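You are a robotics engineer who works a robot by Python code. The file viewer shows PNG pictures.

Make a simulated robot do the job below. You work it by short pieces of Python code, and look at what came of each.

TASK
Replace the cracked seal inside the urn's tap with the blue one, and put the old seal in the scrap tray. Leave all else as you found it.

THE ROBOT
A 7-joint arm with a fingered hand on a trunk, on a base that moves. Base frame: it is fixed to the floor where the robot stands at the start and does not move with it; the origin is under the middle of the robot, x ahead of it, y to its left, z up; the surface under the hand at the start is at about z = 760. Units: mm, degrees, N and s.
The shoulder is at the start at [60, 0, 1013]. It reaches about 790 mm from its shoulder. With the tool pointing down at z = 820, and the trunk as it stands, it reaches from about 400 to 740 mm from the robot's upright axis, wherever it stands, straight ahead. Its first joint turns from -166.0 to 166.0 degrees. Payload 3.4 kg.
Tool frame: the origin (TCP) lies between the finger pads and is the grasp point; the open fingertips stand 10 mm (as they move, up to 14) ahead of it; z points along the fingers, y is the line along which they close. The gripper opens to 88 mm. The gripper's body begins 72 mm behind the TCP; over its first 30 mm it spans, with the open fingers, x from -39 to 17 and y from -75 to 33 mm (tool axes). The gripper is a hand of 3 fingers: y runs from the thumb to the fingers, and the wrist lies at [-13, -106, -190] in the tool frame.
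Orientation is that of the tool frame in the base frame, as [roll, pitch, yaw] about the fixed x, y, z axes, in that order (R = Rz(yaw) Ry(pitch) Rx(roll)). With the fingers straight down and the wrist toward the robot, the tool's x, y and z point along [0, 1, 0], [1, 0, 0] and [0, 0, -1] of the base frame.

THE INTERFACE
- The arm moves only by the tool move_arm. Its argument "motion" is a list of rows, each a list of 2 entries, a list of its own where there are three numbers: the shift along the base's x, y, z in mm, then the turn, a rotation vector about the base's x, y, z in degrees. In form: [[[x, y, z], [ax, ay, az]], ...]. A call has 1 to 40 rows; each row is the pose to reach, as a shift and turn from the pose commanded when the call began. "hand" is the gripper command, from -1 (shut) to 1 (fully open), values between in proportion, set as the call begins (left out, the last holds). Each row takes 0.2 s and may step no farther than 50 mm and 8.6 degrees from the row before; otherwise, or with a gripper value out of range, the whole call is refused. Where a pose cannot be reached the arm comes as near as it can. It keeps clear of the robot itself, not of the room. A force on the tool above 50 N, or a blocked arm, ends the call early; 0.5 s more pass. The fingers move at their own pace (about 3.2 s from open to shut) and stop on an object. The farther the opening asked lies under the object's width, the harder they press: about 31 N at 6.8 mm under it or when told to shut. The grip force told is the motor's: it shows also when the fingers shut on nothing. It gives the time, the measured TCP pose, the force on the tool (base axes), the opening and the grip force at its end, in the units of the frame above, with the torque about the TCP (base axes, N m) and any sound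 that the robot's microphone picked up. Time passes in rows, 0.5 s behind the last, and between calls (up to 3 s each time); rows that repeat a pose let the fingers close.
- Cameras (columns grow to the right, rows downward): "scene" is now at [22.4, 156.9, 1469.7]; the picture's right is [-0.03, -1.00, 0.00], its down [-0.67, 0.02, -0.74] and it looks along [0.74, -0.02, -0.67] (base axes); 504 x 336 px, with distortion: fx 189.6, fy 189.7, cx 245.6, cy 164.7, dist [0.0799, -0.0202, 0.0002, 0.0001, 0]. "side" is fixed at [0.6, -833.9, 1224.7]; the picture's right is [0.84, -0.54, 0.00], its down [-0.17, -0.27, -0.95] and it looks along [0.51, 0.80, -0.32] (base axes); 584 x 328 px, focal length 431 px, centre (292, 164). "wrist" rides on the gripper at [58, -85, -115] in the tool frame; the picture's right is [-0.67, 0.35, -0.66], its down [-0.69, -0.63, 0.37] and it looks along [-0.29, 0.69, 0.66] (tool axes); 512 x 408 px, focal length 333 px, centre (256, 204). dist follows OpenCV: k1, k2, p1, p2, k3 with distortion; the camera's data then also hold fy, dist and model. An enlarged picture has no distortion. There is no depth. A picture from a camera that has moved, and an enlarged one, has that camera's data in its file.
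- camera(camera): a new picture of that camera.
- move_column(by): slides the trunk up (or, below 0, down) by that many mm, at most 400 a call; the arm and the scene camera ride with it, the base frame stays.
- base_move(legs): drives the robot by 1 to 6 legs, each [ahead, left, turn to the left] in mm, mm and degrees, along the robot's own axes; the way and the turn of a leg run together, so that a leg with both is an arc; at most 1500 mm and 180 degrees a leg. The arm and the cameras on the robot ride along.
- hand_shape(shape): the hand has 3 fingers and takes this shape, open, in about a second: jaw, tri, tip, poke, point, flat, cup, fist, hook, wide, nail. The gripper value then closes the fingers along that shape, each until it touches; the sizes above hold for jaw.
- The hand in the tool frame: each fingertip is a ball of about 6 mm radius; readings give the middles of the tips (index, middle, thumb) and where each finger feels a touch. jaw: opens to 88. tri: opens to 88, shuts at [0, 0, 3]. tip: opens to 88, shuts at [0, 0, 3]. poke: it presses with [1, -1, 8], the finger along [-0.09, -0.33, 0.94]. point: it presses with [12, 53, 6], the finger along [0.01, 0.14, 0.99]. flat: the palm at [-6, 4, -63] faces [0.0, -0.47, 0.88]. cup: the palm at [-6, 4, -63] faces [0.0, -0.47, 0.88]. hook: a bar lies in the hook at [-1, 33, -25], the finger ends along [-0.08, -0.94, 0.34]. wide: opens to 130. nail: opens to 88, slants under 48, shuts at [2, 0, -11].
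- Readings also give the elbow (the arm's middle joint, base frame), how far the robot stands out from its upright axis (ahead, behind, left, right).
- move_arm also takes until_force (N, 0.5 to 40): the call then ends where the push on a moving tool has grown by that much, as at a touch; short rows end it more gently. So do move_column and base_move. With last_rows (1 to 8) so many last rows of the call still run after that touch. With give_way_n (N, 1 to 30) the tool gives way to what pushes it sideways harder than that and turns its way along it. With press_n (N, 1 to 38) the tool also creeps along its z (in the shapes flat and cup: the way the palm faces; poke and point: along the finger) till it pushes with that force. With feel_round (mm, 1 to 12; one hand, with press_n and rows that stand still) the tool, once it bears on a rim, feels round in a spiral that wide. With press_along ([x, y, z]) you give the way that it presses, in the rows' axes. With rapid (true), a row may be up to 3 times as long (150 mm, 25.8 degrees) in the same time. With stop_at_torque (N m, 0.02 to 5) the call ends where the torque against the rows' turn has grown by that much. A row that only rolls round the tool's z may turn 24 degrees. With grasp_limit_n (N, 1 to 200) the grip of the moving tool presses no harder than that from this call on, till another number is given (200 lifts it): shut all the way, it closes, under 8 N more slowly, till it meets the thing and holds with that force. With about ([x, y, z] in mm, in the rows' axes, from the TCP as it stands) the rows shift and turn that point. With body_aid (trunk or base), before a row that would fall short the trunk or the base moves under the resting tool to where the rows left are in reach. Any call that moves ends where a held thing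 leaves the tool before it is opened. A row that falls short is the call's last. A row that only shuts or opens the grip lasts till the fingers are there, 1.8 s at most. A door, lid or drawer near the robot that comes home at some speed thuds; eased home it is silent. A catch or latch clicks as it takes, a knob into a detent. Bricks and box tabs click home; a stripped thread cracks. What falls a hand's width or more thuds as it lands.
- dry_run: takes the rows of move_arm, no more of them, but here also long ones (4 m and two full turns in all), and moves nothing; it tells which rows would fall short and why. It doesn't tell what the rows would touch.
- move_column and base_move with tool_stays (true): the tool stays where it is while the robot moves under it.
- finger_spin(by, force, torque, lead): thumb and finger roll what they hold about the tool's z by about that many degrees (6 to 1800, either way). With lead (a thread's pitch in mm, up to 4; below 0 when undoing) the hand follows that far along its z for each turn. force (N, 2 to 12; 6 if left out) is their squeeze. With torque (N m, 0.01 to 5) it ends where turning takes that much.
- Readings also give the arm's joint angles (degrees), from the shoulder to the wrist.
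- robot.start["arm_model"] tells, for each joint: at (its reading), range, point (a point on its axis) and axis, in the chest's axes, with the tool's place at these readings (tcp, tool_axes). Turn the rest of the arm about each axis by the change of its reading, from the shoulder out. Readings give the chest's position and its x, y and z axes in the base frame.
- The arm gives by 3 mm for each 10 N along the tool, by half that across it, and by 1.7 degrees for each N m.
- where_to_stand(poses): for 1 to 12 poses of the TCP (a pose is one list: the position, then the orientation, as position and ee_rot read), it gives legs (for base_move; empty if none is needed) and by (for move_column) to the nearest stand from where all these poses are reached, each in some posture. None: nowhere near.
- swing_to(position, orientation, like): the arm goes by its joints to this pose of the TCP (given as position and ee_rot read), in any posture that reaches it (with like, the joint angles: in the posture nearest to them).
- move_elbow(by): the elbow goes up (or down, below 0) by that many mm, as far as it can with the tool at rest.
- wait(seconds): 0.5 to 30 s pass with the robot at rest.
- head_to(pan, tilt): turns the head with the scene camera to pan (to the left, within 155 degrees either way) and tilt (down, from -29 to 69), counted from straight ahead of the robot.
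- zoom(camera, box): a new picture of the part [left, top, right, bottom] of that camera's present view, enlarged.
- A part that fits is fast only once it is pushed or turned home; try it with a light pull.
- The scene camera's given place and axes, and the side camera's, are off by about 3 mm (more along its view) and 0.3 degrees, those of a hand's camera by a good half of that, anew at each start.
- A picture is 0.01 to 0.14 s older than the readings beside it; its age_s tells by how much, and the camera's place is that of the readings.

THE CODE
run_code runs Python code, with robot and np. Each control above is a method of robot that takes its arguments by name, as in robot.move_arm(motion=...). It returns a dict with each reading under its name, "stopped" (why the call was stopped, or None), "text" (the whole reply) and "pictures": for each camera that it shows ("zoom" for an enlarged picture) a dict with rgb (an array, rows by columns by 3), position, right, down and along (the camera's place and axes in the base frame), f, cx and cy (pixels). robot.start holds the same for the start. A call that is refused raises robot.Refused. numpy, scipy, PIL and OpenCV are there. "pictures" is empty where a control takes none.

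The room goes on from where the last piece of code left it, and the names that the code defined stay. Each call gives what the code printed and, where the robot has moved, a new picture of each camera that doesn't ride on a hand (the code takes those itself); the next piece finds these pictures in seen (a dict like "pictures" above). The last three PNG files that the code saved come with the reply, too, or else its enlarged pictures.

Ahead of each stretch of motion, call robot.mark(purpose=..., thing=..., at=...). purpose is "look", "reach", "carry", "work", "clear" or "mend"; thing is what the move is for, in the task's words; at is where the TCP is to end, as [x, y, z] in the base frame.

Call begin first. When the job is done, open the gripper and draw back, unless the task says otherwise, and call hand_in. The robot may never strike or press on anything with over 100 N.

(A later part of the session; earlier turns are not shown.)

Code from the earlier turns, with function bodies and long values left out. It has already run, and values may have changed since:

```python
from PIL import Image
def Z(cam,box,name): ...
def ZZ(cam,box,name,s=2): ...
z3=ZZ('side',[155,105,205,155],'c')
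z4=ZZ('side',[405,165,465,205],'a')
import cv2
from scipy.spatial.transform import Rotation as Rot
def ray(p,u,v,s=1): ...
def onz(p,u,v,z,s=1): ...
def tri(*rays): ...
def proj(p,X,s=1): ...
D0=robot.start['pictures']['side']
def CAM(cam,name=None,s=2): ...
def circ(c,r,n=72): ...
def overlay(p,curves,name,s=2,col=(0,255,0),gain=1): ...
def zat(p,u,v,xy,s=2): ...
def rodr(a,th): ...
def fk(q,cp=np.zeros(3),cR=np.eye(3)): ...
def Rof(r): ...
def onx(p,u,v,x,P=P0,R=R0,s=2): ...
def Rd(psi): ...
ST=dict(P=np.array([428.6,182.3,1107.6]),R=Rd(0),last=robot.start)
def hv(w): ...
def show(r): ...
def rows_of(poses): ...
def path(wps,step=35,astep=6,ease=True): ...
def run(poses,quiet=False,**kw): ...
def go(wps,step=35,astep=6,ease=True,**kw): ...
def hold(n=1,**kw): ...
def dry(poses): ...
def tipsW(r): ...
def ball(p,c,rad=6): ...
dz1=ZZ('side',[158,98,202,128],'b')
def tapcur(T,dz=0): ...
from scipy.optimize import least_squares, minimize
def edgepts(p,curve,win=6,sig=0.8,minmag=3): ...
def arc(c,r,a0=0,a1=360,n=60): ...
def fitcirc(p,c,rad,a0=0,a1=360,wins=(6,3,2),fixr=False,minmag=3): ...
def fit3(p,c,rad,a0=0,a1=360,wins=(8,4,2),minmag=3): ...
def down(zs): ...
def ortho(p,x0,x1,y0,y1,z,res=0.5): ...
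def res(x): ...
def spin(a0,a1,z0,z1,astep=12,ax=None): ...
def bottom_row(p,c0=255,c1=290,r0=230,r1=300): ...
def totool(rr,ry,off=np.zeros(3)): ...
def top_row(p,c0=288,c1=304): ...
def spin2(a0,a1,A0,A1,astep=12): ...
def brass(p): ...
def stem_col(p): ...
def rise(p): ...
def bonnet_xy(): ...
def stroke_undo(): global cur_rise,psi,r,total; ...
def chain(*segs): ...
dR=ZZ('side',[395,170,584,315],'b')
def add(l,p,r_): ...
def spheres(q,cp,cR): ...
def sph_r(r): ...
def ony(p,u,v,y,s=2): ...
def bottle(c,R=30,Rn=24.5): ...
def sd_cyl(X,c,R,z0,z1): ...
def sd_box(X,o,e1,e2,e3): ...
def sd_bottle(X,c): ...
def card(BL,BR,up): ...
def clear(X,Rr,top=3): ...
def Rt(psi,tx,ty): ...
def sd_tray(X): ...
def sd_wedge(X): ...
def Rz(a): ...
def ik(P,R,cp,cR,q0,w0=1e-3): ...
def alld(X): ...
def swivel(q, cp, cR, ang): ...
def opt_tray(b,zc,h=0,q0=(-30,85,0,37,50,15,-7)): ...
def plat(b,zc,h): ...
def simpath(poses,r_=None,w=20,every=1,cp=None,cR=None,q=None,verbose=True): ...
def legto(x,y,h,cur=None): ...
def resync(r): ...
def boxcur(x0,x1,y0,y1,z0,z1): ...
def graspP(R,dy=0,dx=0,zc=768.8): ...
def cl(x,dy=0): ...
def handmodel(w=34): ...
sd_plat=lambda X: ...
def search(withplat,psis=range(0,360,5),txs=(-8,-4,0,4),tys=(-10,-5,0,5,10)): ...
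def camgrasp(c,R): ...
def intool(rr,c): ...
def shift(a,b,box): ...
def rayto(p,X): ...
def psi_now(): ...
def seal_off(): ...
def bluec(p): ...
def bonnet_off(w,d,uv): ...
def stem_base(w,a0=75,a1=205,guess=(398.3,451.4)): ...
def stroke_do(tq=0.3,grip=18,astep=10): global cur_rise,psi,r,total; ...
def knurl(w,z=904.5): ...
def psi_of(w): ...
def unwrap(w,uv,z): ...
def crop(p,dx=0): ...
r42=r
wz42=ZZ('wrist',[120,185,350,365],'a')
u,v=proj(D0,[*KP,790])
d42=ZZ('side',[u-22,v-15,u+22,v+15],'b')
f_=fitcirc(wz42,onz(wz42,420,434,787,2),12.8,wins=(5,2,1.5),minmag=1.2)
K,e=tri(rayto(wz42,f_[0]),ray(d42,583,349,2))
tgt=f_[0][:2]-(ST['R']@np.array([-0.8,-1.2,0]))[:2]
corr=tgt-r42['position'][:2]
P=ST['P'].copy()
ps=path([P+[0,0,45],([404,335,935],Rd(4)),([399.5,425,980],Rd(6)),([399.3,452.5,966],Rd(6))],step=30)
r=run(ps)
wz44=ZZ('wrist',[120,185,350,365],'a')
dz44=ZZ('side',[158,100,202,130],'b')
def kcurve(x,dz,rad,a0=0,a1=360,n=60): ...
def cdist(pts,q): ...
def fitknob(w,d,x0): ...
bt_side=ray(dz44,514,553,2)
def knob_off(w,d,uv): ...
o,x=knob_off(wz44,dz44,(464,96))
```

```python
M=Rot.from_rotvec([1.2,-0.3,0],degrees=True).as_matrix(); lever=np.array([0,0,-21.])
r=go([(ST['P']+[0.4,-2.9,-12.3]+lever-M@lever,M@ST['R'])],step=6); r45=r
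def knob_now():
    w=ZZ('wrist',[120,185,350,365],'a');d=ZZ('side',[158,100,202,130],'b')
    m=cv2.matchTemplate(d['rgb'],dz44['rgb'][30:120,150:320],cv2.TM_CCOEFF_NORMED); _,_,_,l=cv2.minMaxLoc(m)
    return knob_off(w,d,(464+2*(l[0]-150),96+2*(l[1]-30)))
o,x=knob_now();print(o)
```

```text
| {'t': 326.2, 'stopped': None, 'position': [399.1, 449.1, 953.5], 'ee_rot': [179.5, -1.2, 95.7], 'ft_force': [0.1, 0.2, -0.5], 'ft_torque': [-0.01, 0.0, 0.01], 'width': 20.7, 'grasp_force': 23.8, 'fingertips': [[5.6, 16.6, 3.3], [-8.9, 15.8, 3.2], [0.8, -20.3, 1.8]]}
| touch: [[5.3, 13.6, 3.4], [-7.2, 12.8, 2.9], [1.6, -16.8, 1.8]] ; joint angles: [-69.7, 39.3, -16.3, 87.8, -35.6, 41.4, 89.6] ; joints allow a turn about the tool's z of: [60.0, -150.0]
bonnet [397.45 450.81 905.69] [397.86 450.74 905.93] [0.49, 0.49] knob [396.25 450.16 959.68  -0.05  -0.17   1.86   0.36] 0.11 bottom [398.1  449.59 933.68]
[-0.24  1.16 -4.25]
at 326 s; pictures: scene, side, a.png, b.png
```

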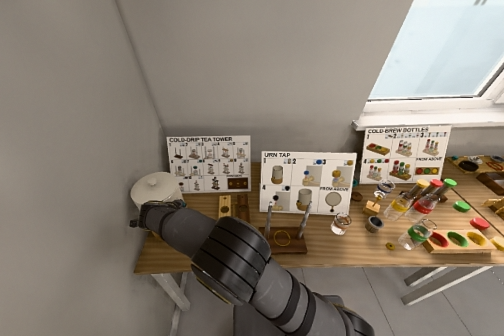

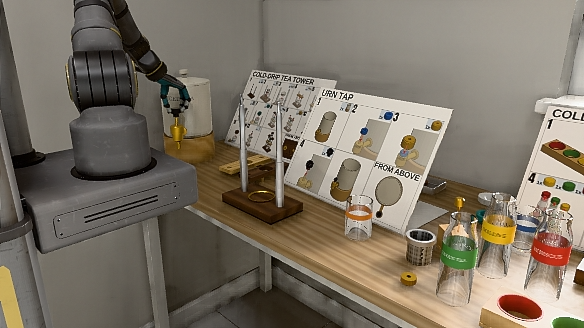

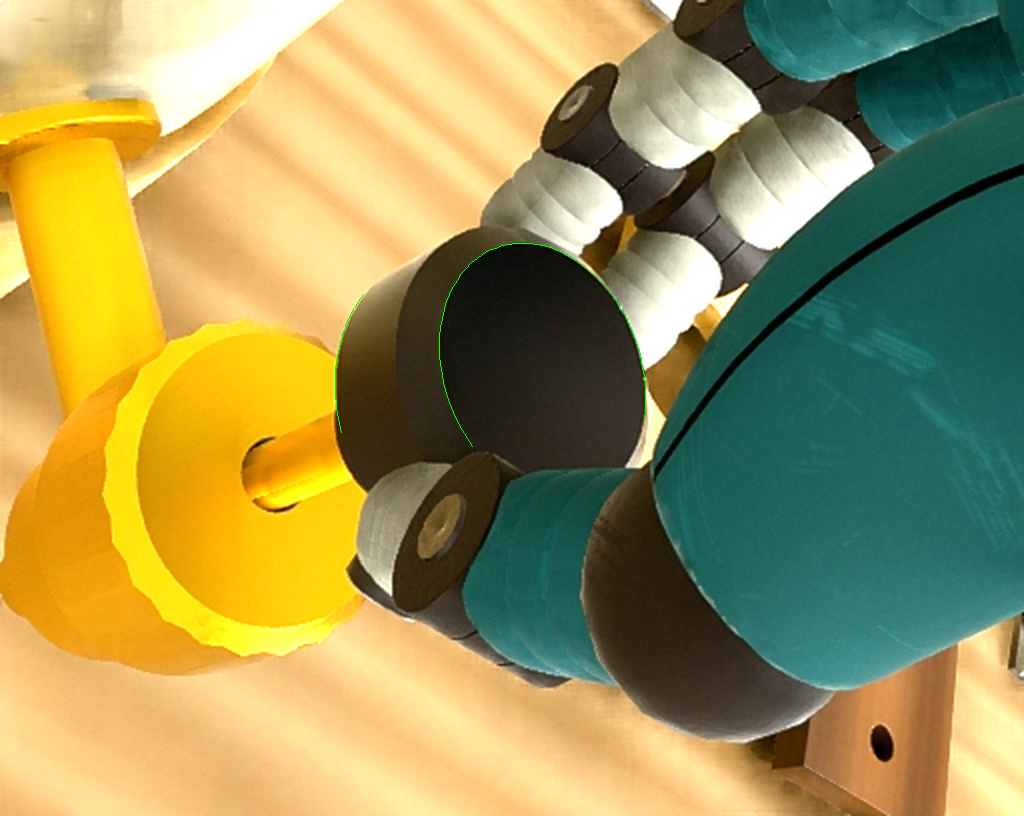

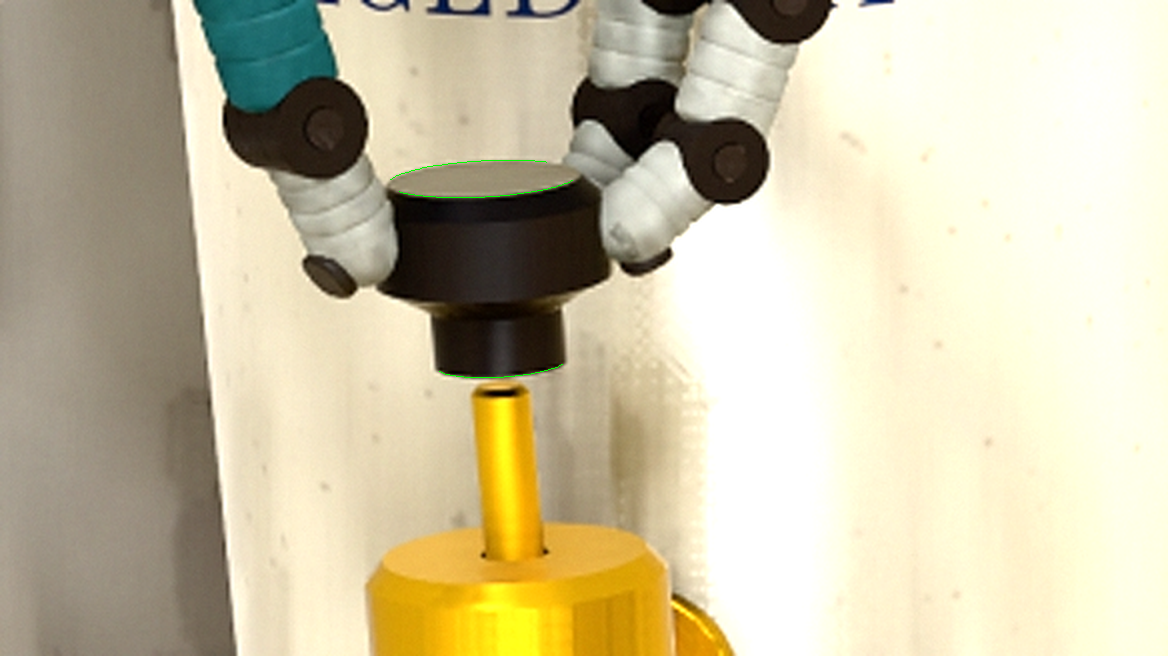

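```python
robot.mark(purpose='work',thing='tap knob',at=[399,451,934])
P=ST['P']+[-0.15,1.2,0]
r=run([(P-[0,0,z],ST['R']) for z in (0.3,1.2,2.1,3,3.9,4.8,6,7.5,9,11,13,15)],until_force=5); r46=r
if r['stopped']: ST['P'][:2]=P[:2]
o,x=knob_now();print(o)
```

```text
| {'t': 329.0, 'stopped': None, 'position': [400.1, 451.4, 939.3], 'ee_rot': [179.5, -1.1, 95.7], 'ft_force': [-0.8, 0.3, 0.8], 'ft_torque': [0.0, 0.0, 0.03], 'width': 20.7, 'grasp_force': 24.2, 'fingertips': [[5.6, 16.6, 3.3], [-8.9, 15.8, 3.2], [0.8, -20.3, 1.8]]}
| touch: [[5.9, 14.4, 3.3], [-7.5, 12.2, 3.1], [0.7, -17.1, 2.2]] ; joint angles: [-69.9, 41.4, -16.5, 87.5, -35.9, 40.0, 90.9] ; joints allow a turn about the tool's z of: [60.0, -150.0]
bonnet [397.84 451.42 905.63] [398.06 451.39 905.77] [0.26, 0.26] knob [397.42 452.14 944.95  -0.53  -0.1    1.04   0.34] 0.11 bottom [398.45 451.59 918.95]
[-0.39 -0.2  10.32]
at 329 s; pictures: scene, side, a.png, b.png
```

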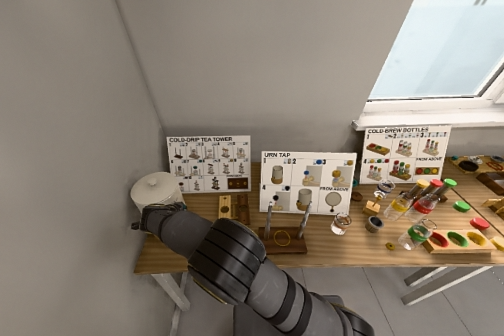

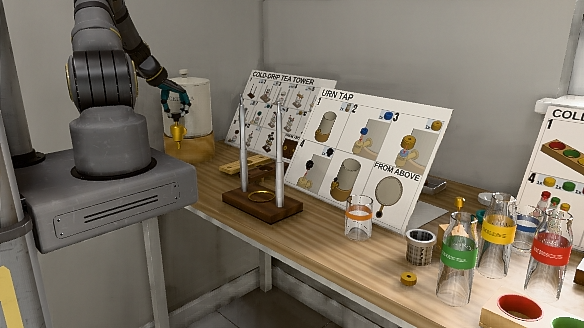

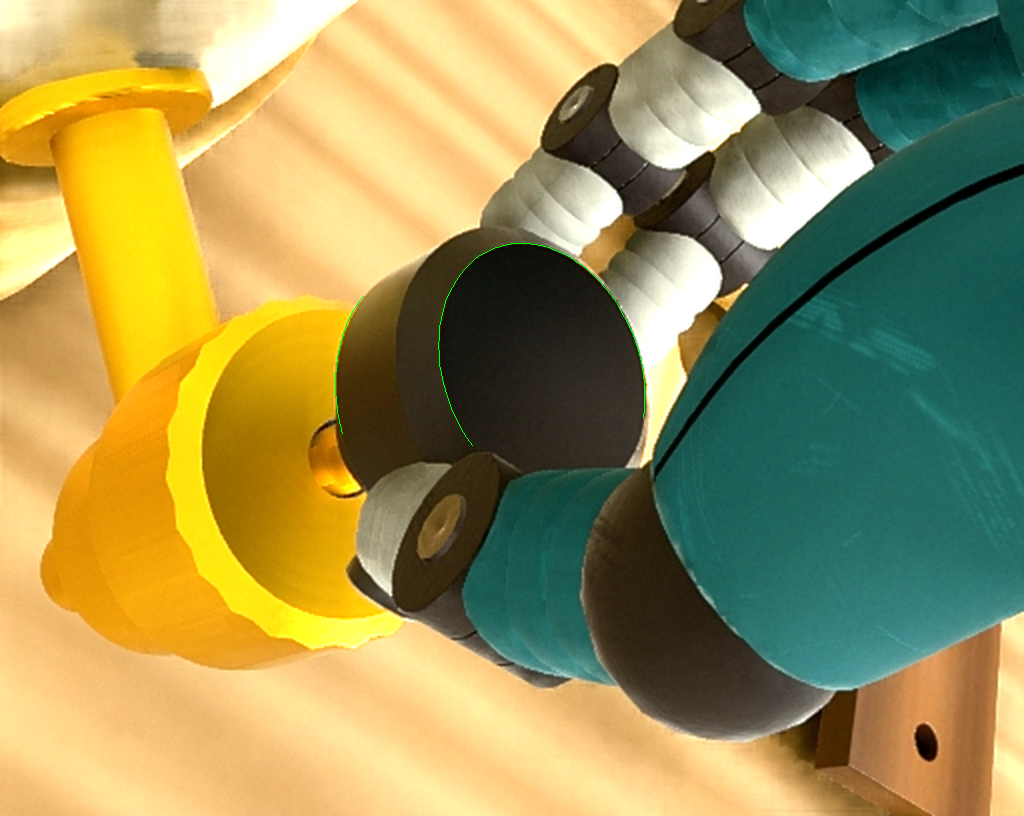

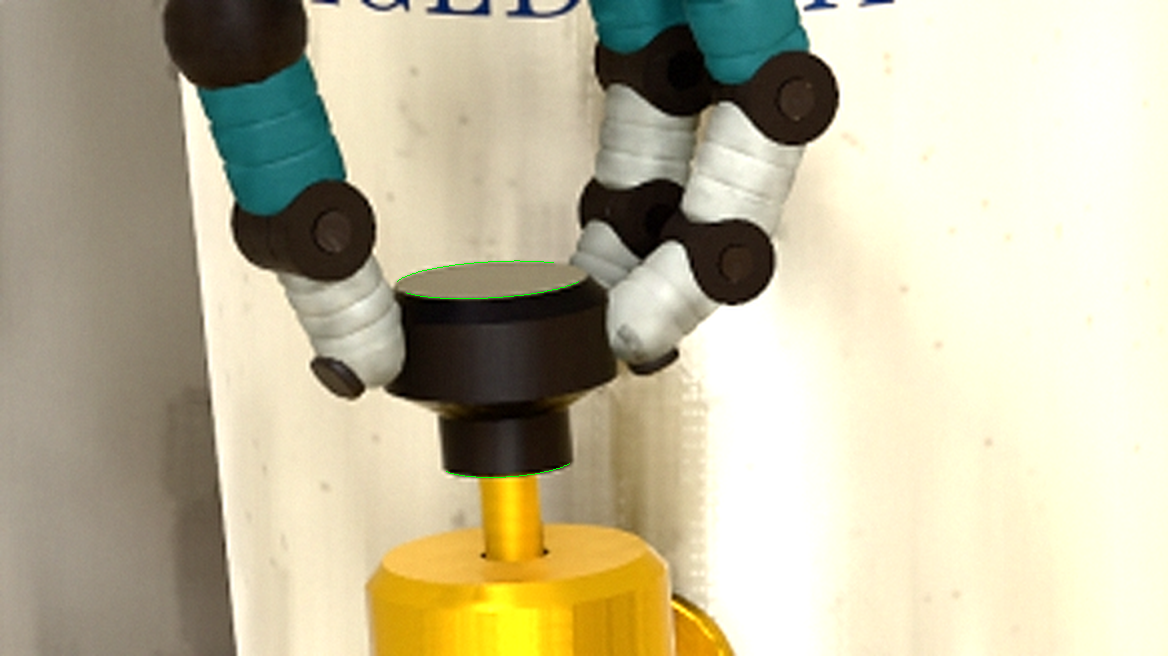

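```python
P=ST['P']+[-0.25,0,0]
r=run([(P-[0,0,z],ST['R']) for z in np.arange(1,10.1,0.75)],until_force=15); r47=r
if r['stopped']: ST['P'][:2]=P[:2]
o,x=knob_now();print(o)
d47=ZZ('side',[158,98,202,128],'c')
```

```text
| {'t': 331.8, 'stopped': None, 'position': [399.2, 450.4, 932.4], 'ee_rot': [179.5, -1.4, 95.8], 'ft_force': [-0.9, -1.6, 10.2], 'ft_torque': [-0.01, 0.06, -0.05], 'width': 21.4, 'grasp_force': 24.0, 'fingertips': [[5.6, 16.6, 3.3], [-8.9, 15.8, 3.2], [0.8, -20.3, 1.8]]}
| touch: [[6.6, 13.8, 3.1], [-8.9, 12.9, 3.7], [1.1, -16.6, 2.1]] ; joint angles: [-70.0, 42.3, -16.8, 87.5, -36.1, 39.2, 91.7] ; joints allow a turn about the tool's z of: [60.0, -150.0] ; heard: snap
bonnet [397.72 451.62 905.46] [398.12 451.57 905.73] [0.48, 0.48] knob [394.67 451.27 938.97  -0.08   0.26   0.76   1.13] 0.16 bottom [395.28 451.01 912.97]
[ 2.84  0.56 16.26]
at 332 s; pictures: scene, side, a.png, b.png, c.png
```

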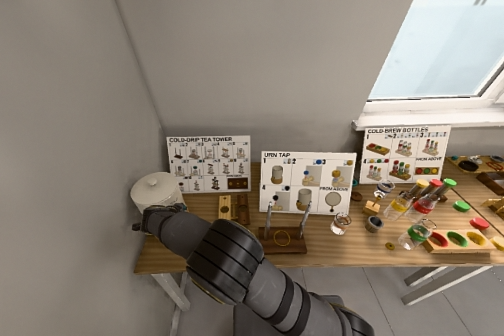

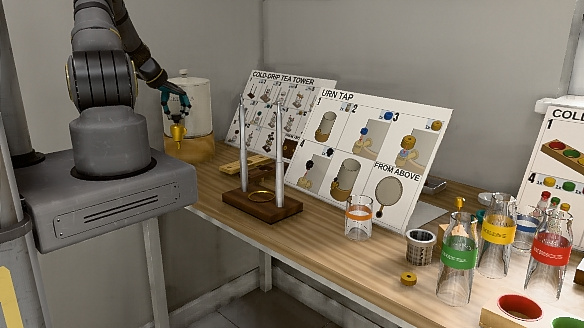

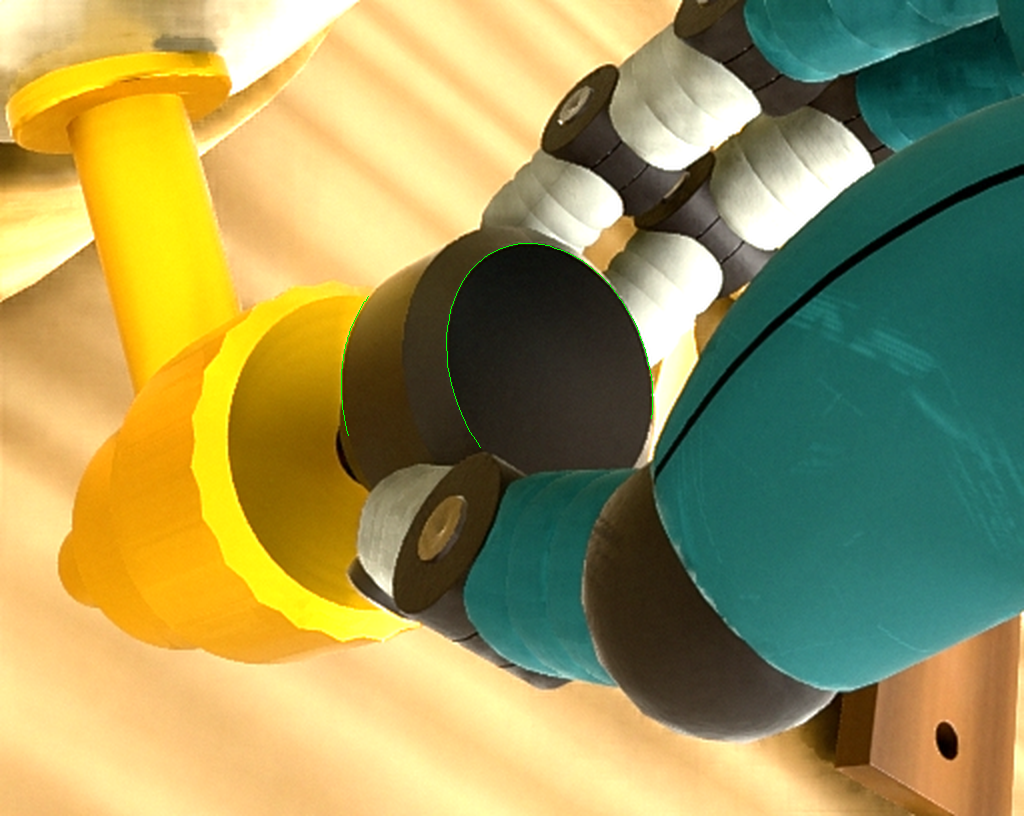

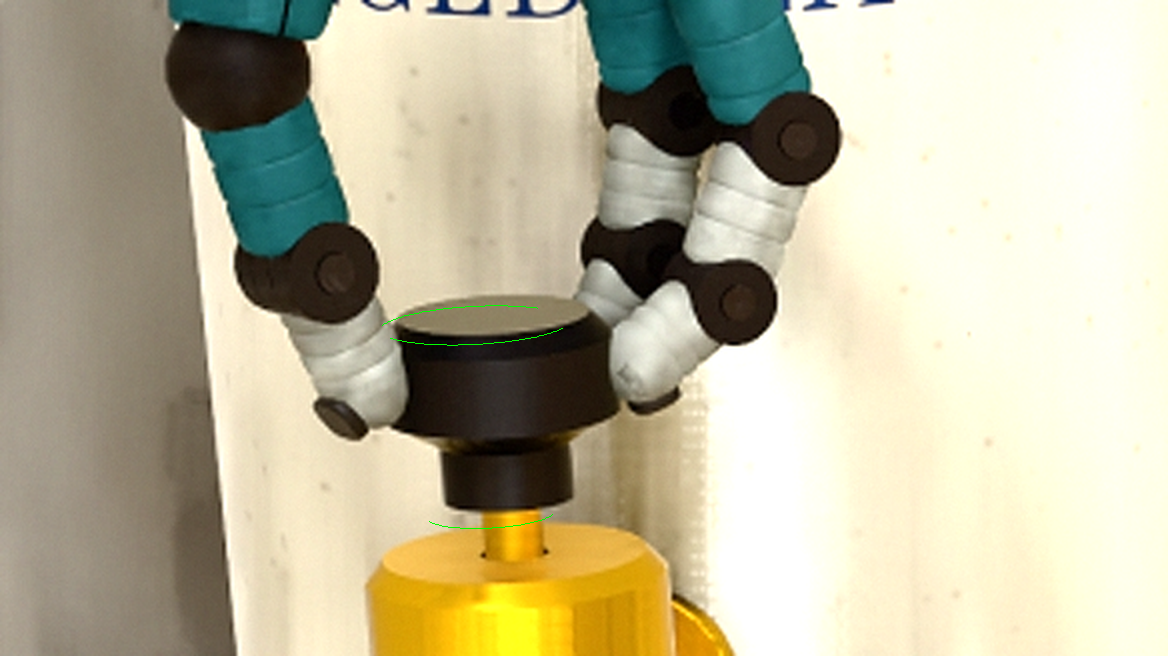

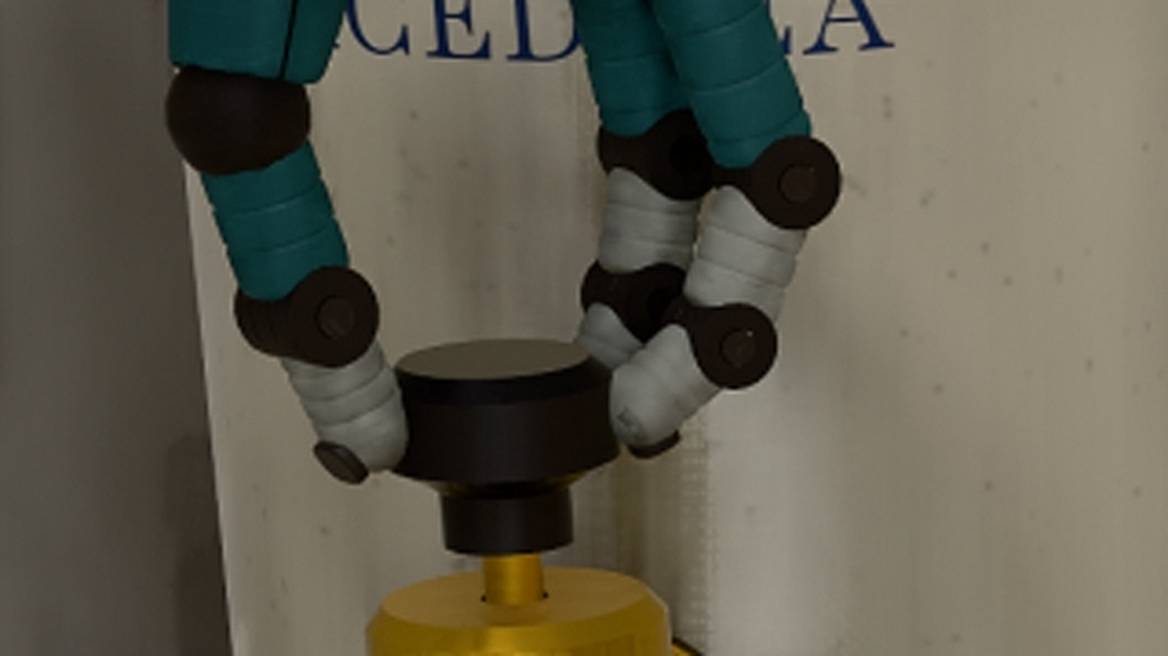

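```python
P=ST['P'].copy()
r=run([(P+[0,0,z],ST['R']) for z in (2,4,5,5.6)])
if r['ft_force'][2]>-1.8:
    dz_=min(1.5,(r['ft_force'][2]+2.6)/2.2); r=run([(ST['P']+[0,0,dz_],ST['R'])])
d48=ZZ('side',[158,98,202,128],'b')
def neck(p,dx=0): return bottom_row(p,245+dx,265+dx,255,290)
print(neck(dz1,6),neck(d47),neck(d48))
```

```text
| {'t': 332.8, 'stopped': None, 'position': [399.2, 450.9, 934.1], 'ee_rot': [179.6, -1.2, 95.7], 'ft_force': [0.5, -1.0, -0.6], 'ft_torque': [-0.01, 0.01, 0.01], 'width': 21.8, 'grasp_force': 23.8, 'fingertips': [[5.6, 16.6, 3.3], [-7.6, 17.8, 4.1], [0.8, -20.3, 1.8]]}
| touch: [[4.9, 14.1, 3.3], [-7.0, 12.9, 2.8], [0.2, -17.4, 2.1]] ; joint angles: [-70.0, 42.0, -16.7, 87.5, -35.9, 39.6, 91.4] ; joints allow a turn about the tool's z of: [60.0, -150.0]
| {'t': 333.0, 'stopped': None, 'position': [399.3, 450.9, 934.2], 'ee_rot': [179.6, -1.2, 95.8], 'ft_force': [0.0, -0.7, -0.1], 'ft_torque': [-0.03, -0.01, -0.03], 'width': 21.8, 'grasp_force': 23.9, 'fingertips': [[5.6, 16.6, 3.3], [-7.6, 17.8, 4.1], [0.8, -20.3, 1.8]]}
| touch: [[4.8, 14.2, 2.9], [-6.6, 12.8, 3.2], [-0.2, -16.8, 1.9]] ; joint angles: [-70.0, 42.0, -16.7, 87.6, -35.9, 39.6, 91.4] ; joints allow a turn about the tool's z of: [60.0, -150.0]
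276.88502832464525 277.04263352561185 277.0416219088632
at 333 s; pictures: scene, side, b.png
```

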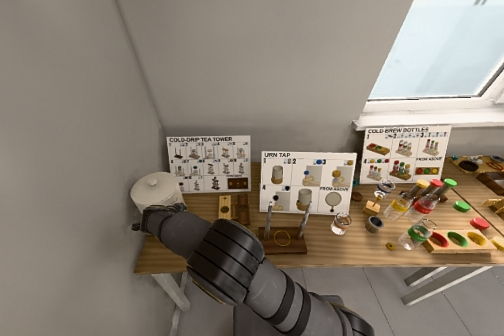

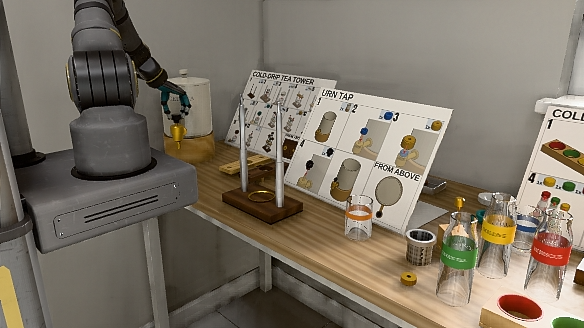

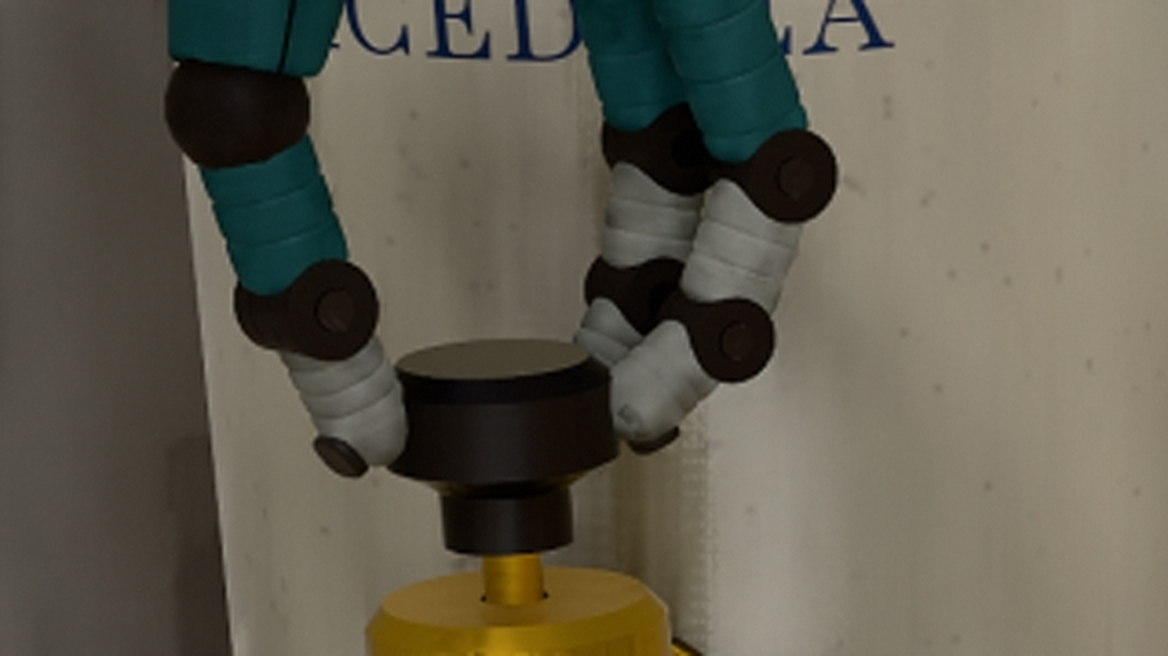

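```python
r=robot.wait(seconds=0.5); show(r)
if r['ft_force'][2]>-1.7:
    r=run([(ST['P']+[0,0,z],ST['R']) for z in (0.6,1.1,1.1,1.1)])
d48=ZZ('side',[158,98,202,128],'b');print(neck(d48))
```

```text
| {'t': 333.5, 'stopped': None, 'position': [399.4, 451.0, 934.2], 'ee_rot': [179.6, -1.2, 95.8], 'ft_force': [-0.8, -0.7, -1.8], 'ft_torque': [-0.01, 0.01, -0.03], 'width': 21.8, 'grasp_force': 24.2, 'fingertips': [[5.6, 16.6, 3.3], [-7.6, 17.8, 4.1], [0.8, -20.3, 1.8]]}
| mean force: [-0.94, -0.87, -0.64] ; touch: [[5.0, 14.1, 3.2], [-6.7, 12.6, 3.6], [-0.4, -16.7, 2.0]] ; joint angles: [-70.0, 42.0, -16.7, 87.5, -35.9, 39.5, 91.4]
277.0573773699861
at 334 s; pictures: scene, side, b.png
```

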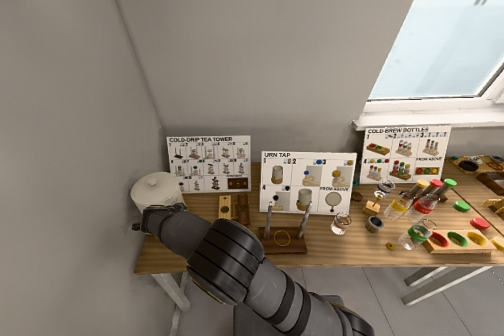

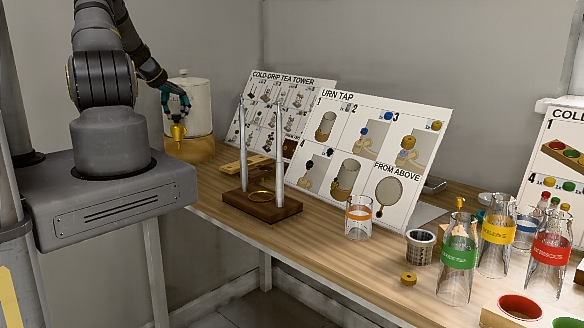

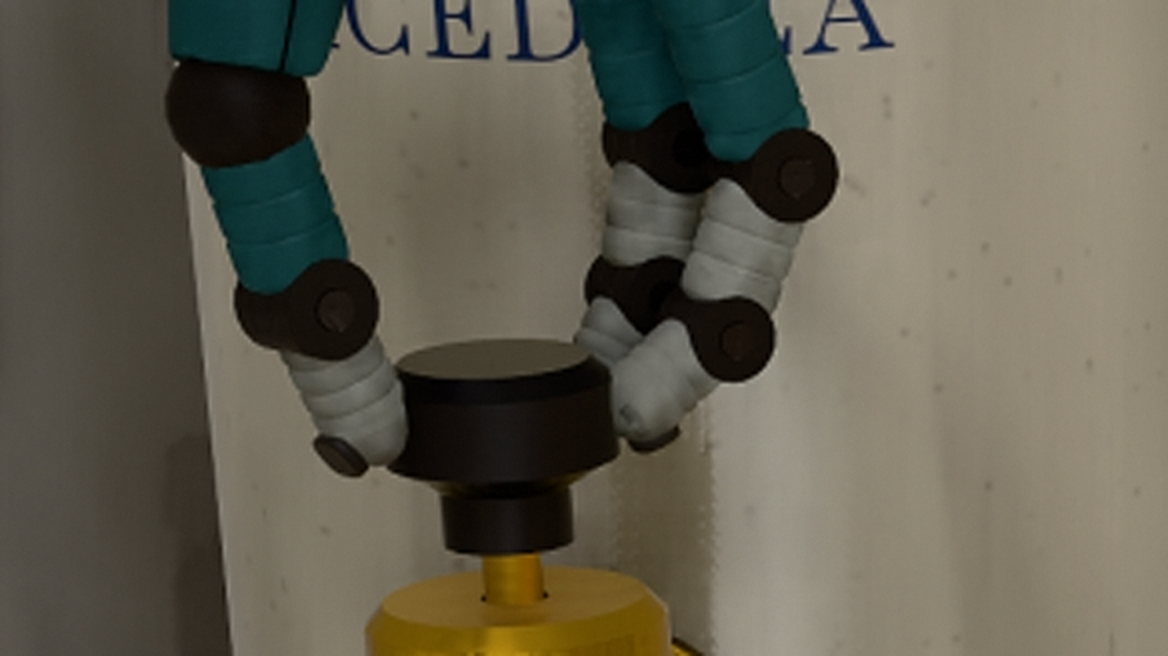

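```python
P=ST['P'].copy()
r=run([(P+[0,0,z],ST['R']) for z in (0.6,1.2,1.2,1.2)])
d48=ZZ('side',[158,98,202,128],'b');print(neck(d48))
```

```text
| {'t': 334.4, 'stopped': None, 'position': [399.3, 451.1, 934.5], 'ee_rot': [179.6, -1.2, 95.7], 'ft_force': [0.8, -1.5, -4.2], 'ft_torque': [0.01, -0.02, -0.05], 'width': 21.8, 'grasp_force': 24.4, 'fingertips': [[5.6, 16.6, 3.3], [-7.6, 17.8, 4.1], [0.8, -20.3, 1.8]]}
| mean force: [0.42, -1.32, -3.91] ; touch: [[4.7, 14.4, 2.4], [-8.0, 14.1, 3.0], [-0.1, -16.5, 2.3]] ; joint angles: [-70.1, 42.0, -16.7, 87.5, -35.9, 39.7, 91.4] ; joints allow a turn about the tool's z of: [60.0, -150.0]
277.0477021766968
at 334 s; pictures: scene, side, b.png
```

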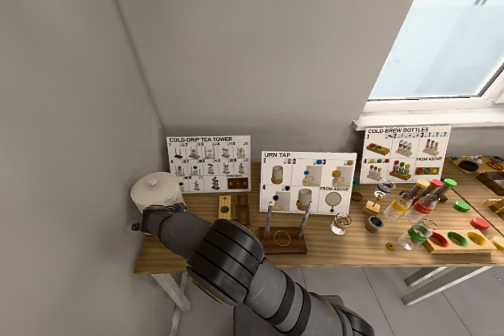

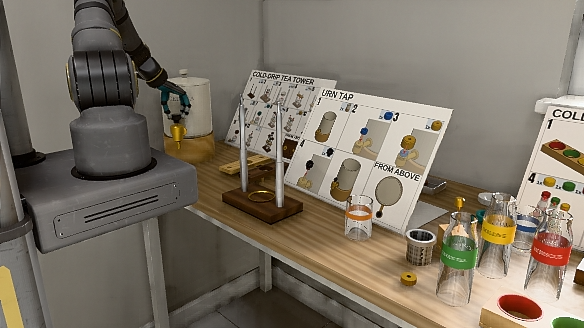

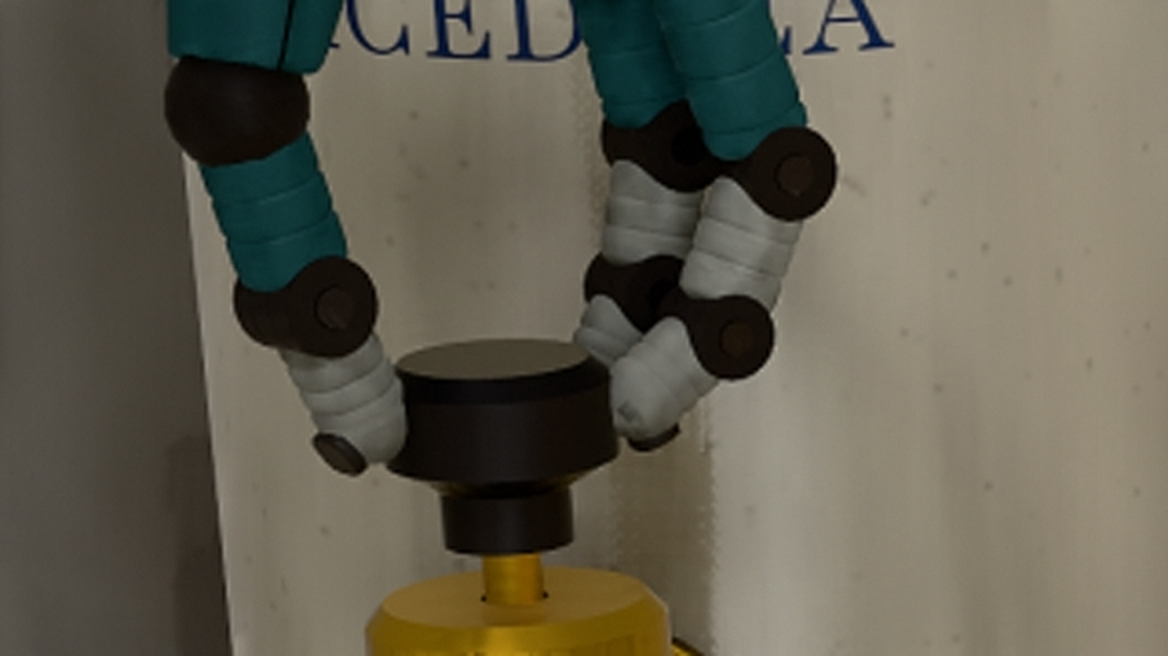

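```python
robot.mark(purpose='clear',thing='tap knob',at=[400,220,1110])
r=run([(ST['P']-[0,0,1.2],ST['R'])],hand=hv(50),quiet=True); print(r['width'])
if r['width']<42: r=hold(3,hand=hv(50))
P=ST['P'].copy()
r=go([P+[0,-3,40],([397,380,1050],Rd(3)),([400,220,1110],Rd(0))],step=36,hand=1)
f1=ZZ('side',[155,105,205,155],'a')
f2=ZZ('side',[395,170,584,315],'b')
f3=ZZ('side',[405,165,465,205],'c')
fs=CAM('side')
d49=robot.zoom(camera='side',box=[158,98,202,128])['pictures']['zoom'];print(neck(dz1,6),neck(d49))
Image.fromarray(np.vstack([np.hstack([z3['rgb'],f1['rgb']]),np.hstack([z4['rgb'],f3['rgb']])])).save('a.png')
Image.fromarray(np.vstack([np.hstack([dR['rgb'],f2['rgb']]),np.hstack([D0['rgb'],fs['rgb']])])).save('b.png')
ZZ('scene',[120,130,504,300],'c');
```

```text
49.8
| {'t': 339.0, 'stopped': None, 'position': [398.5, 220.0, 1108.0], 'ee_rot': [179.8, -0.1, 90.0], 'ft_force': [0.4, 0.2, -0.3], 'ft_torque': [-0.01, -0.01, 0.0], 'width': 82.4, 'grasp_force': 0.1, 'fingertips': [[5.1, 49.0, 2.0], [-9.3, 50.2, 4.0], [-0.5, -50.0, 0.1]]}
| joint angles: [-64.7, -16.2, -19.9, 125.6, -44.8, 55.6, 78.0] ; joints allow a turn about the tool's z of: [140.0, -200.0]
276.88502832464525 277.03760929482746
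at 339 s; pictures: scene, side, a.png, b.png, c.png
```

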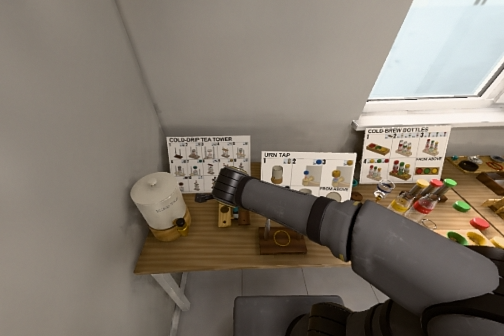

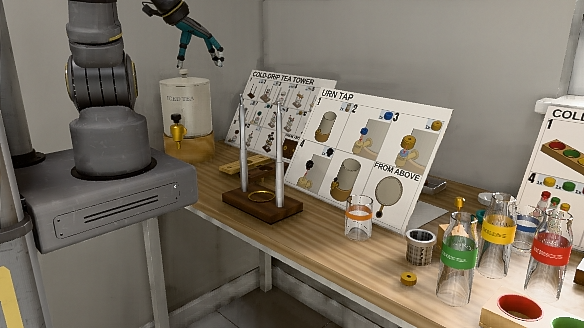

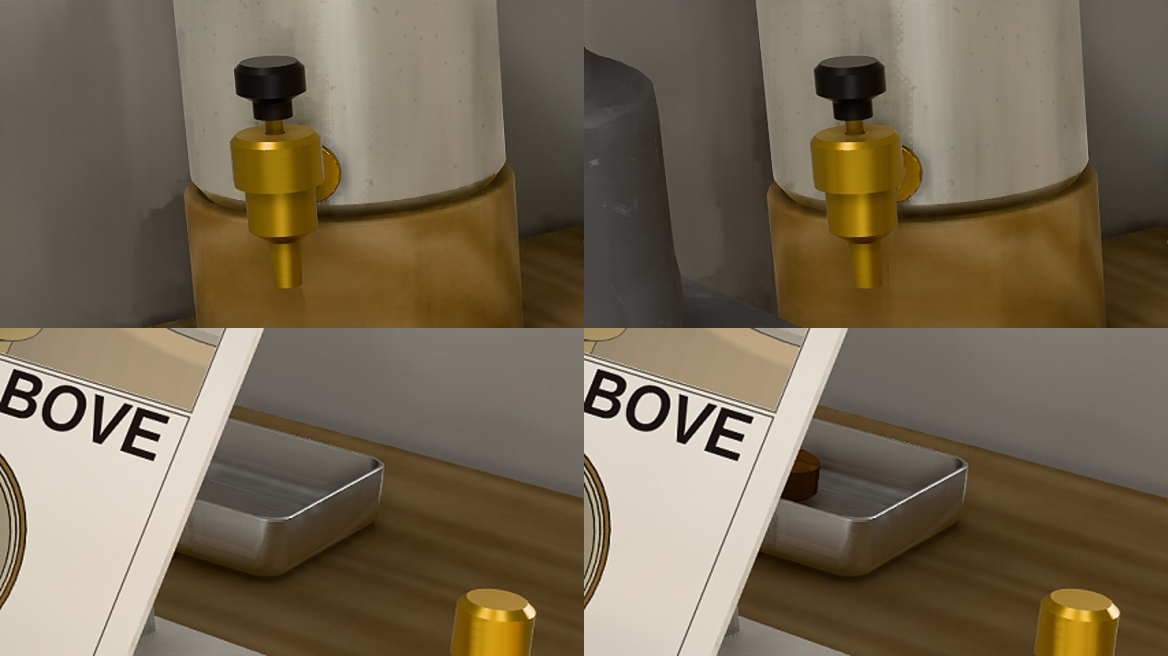

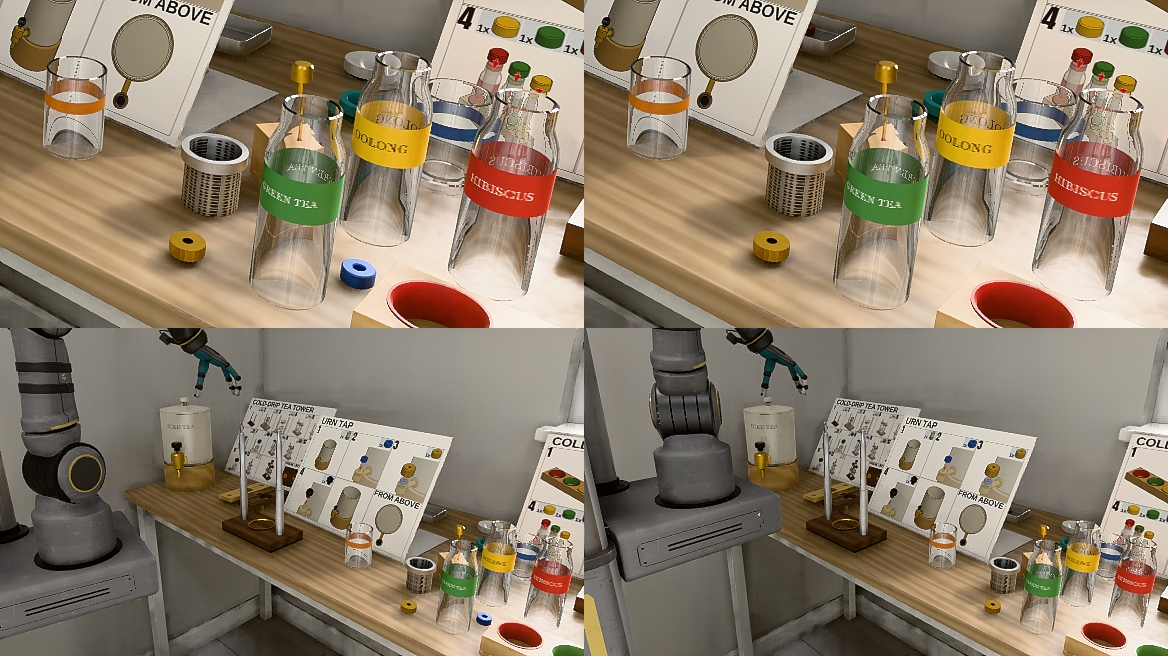

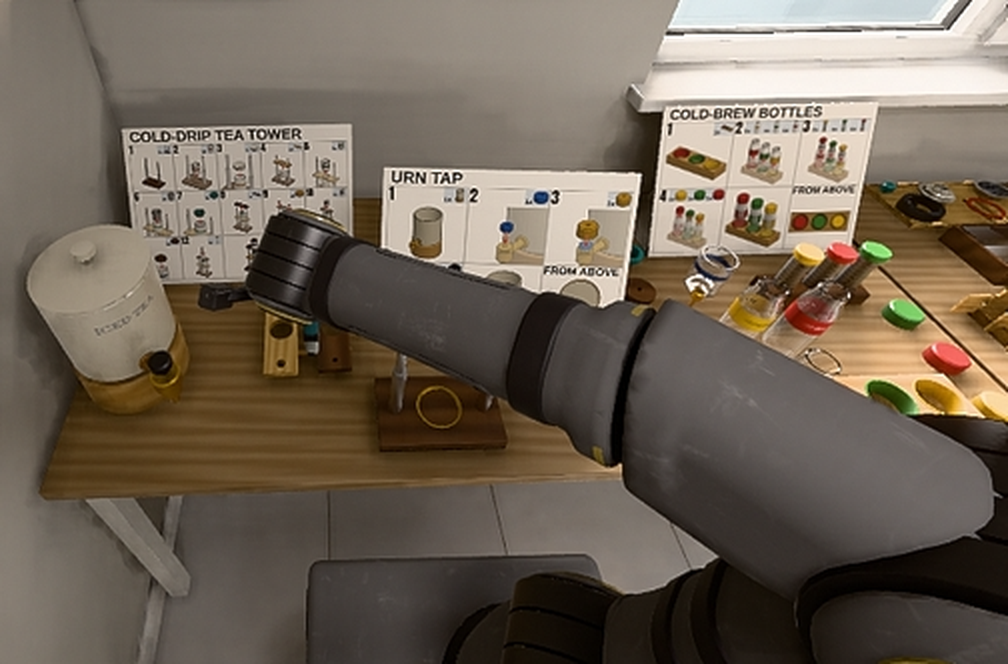

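Request:
hand_in()

```text
Handed in.
```

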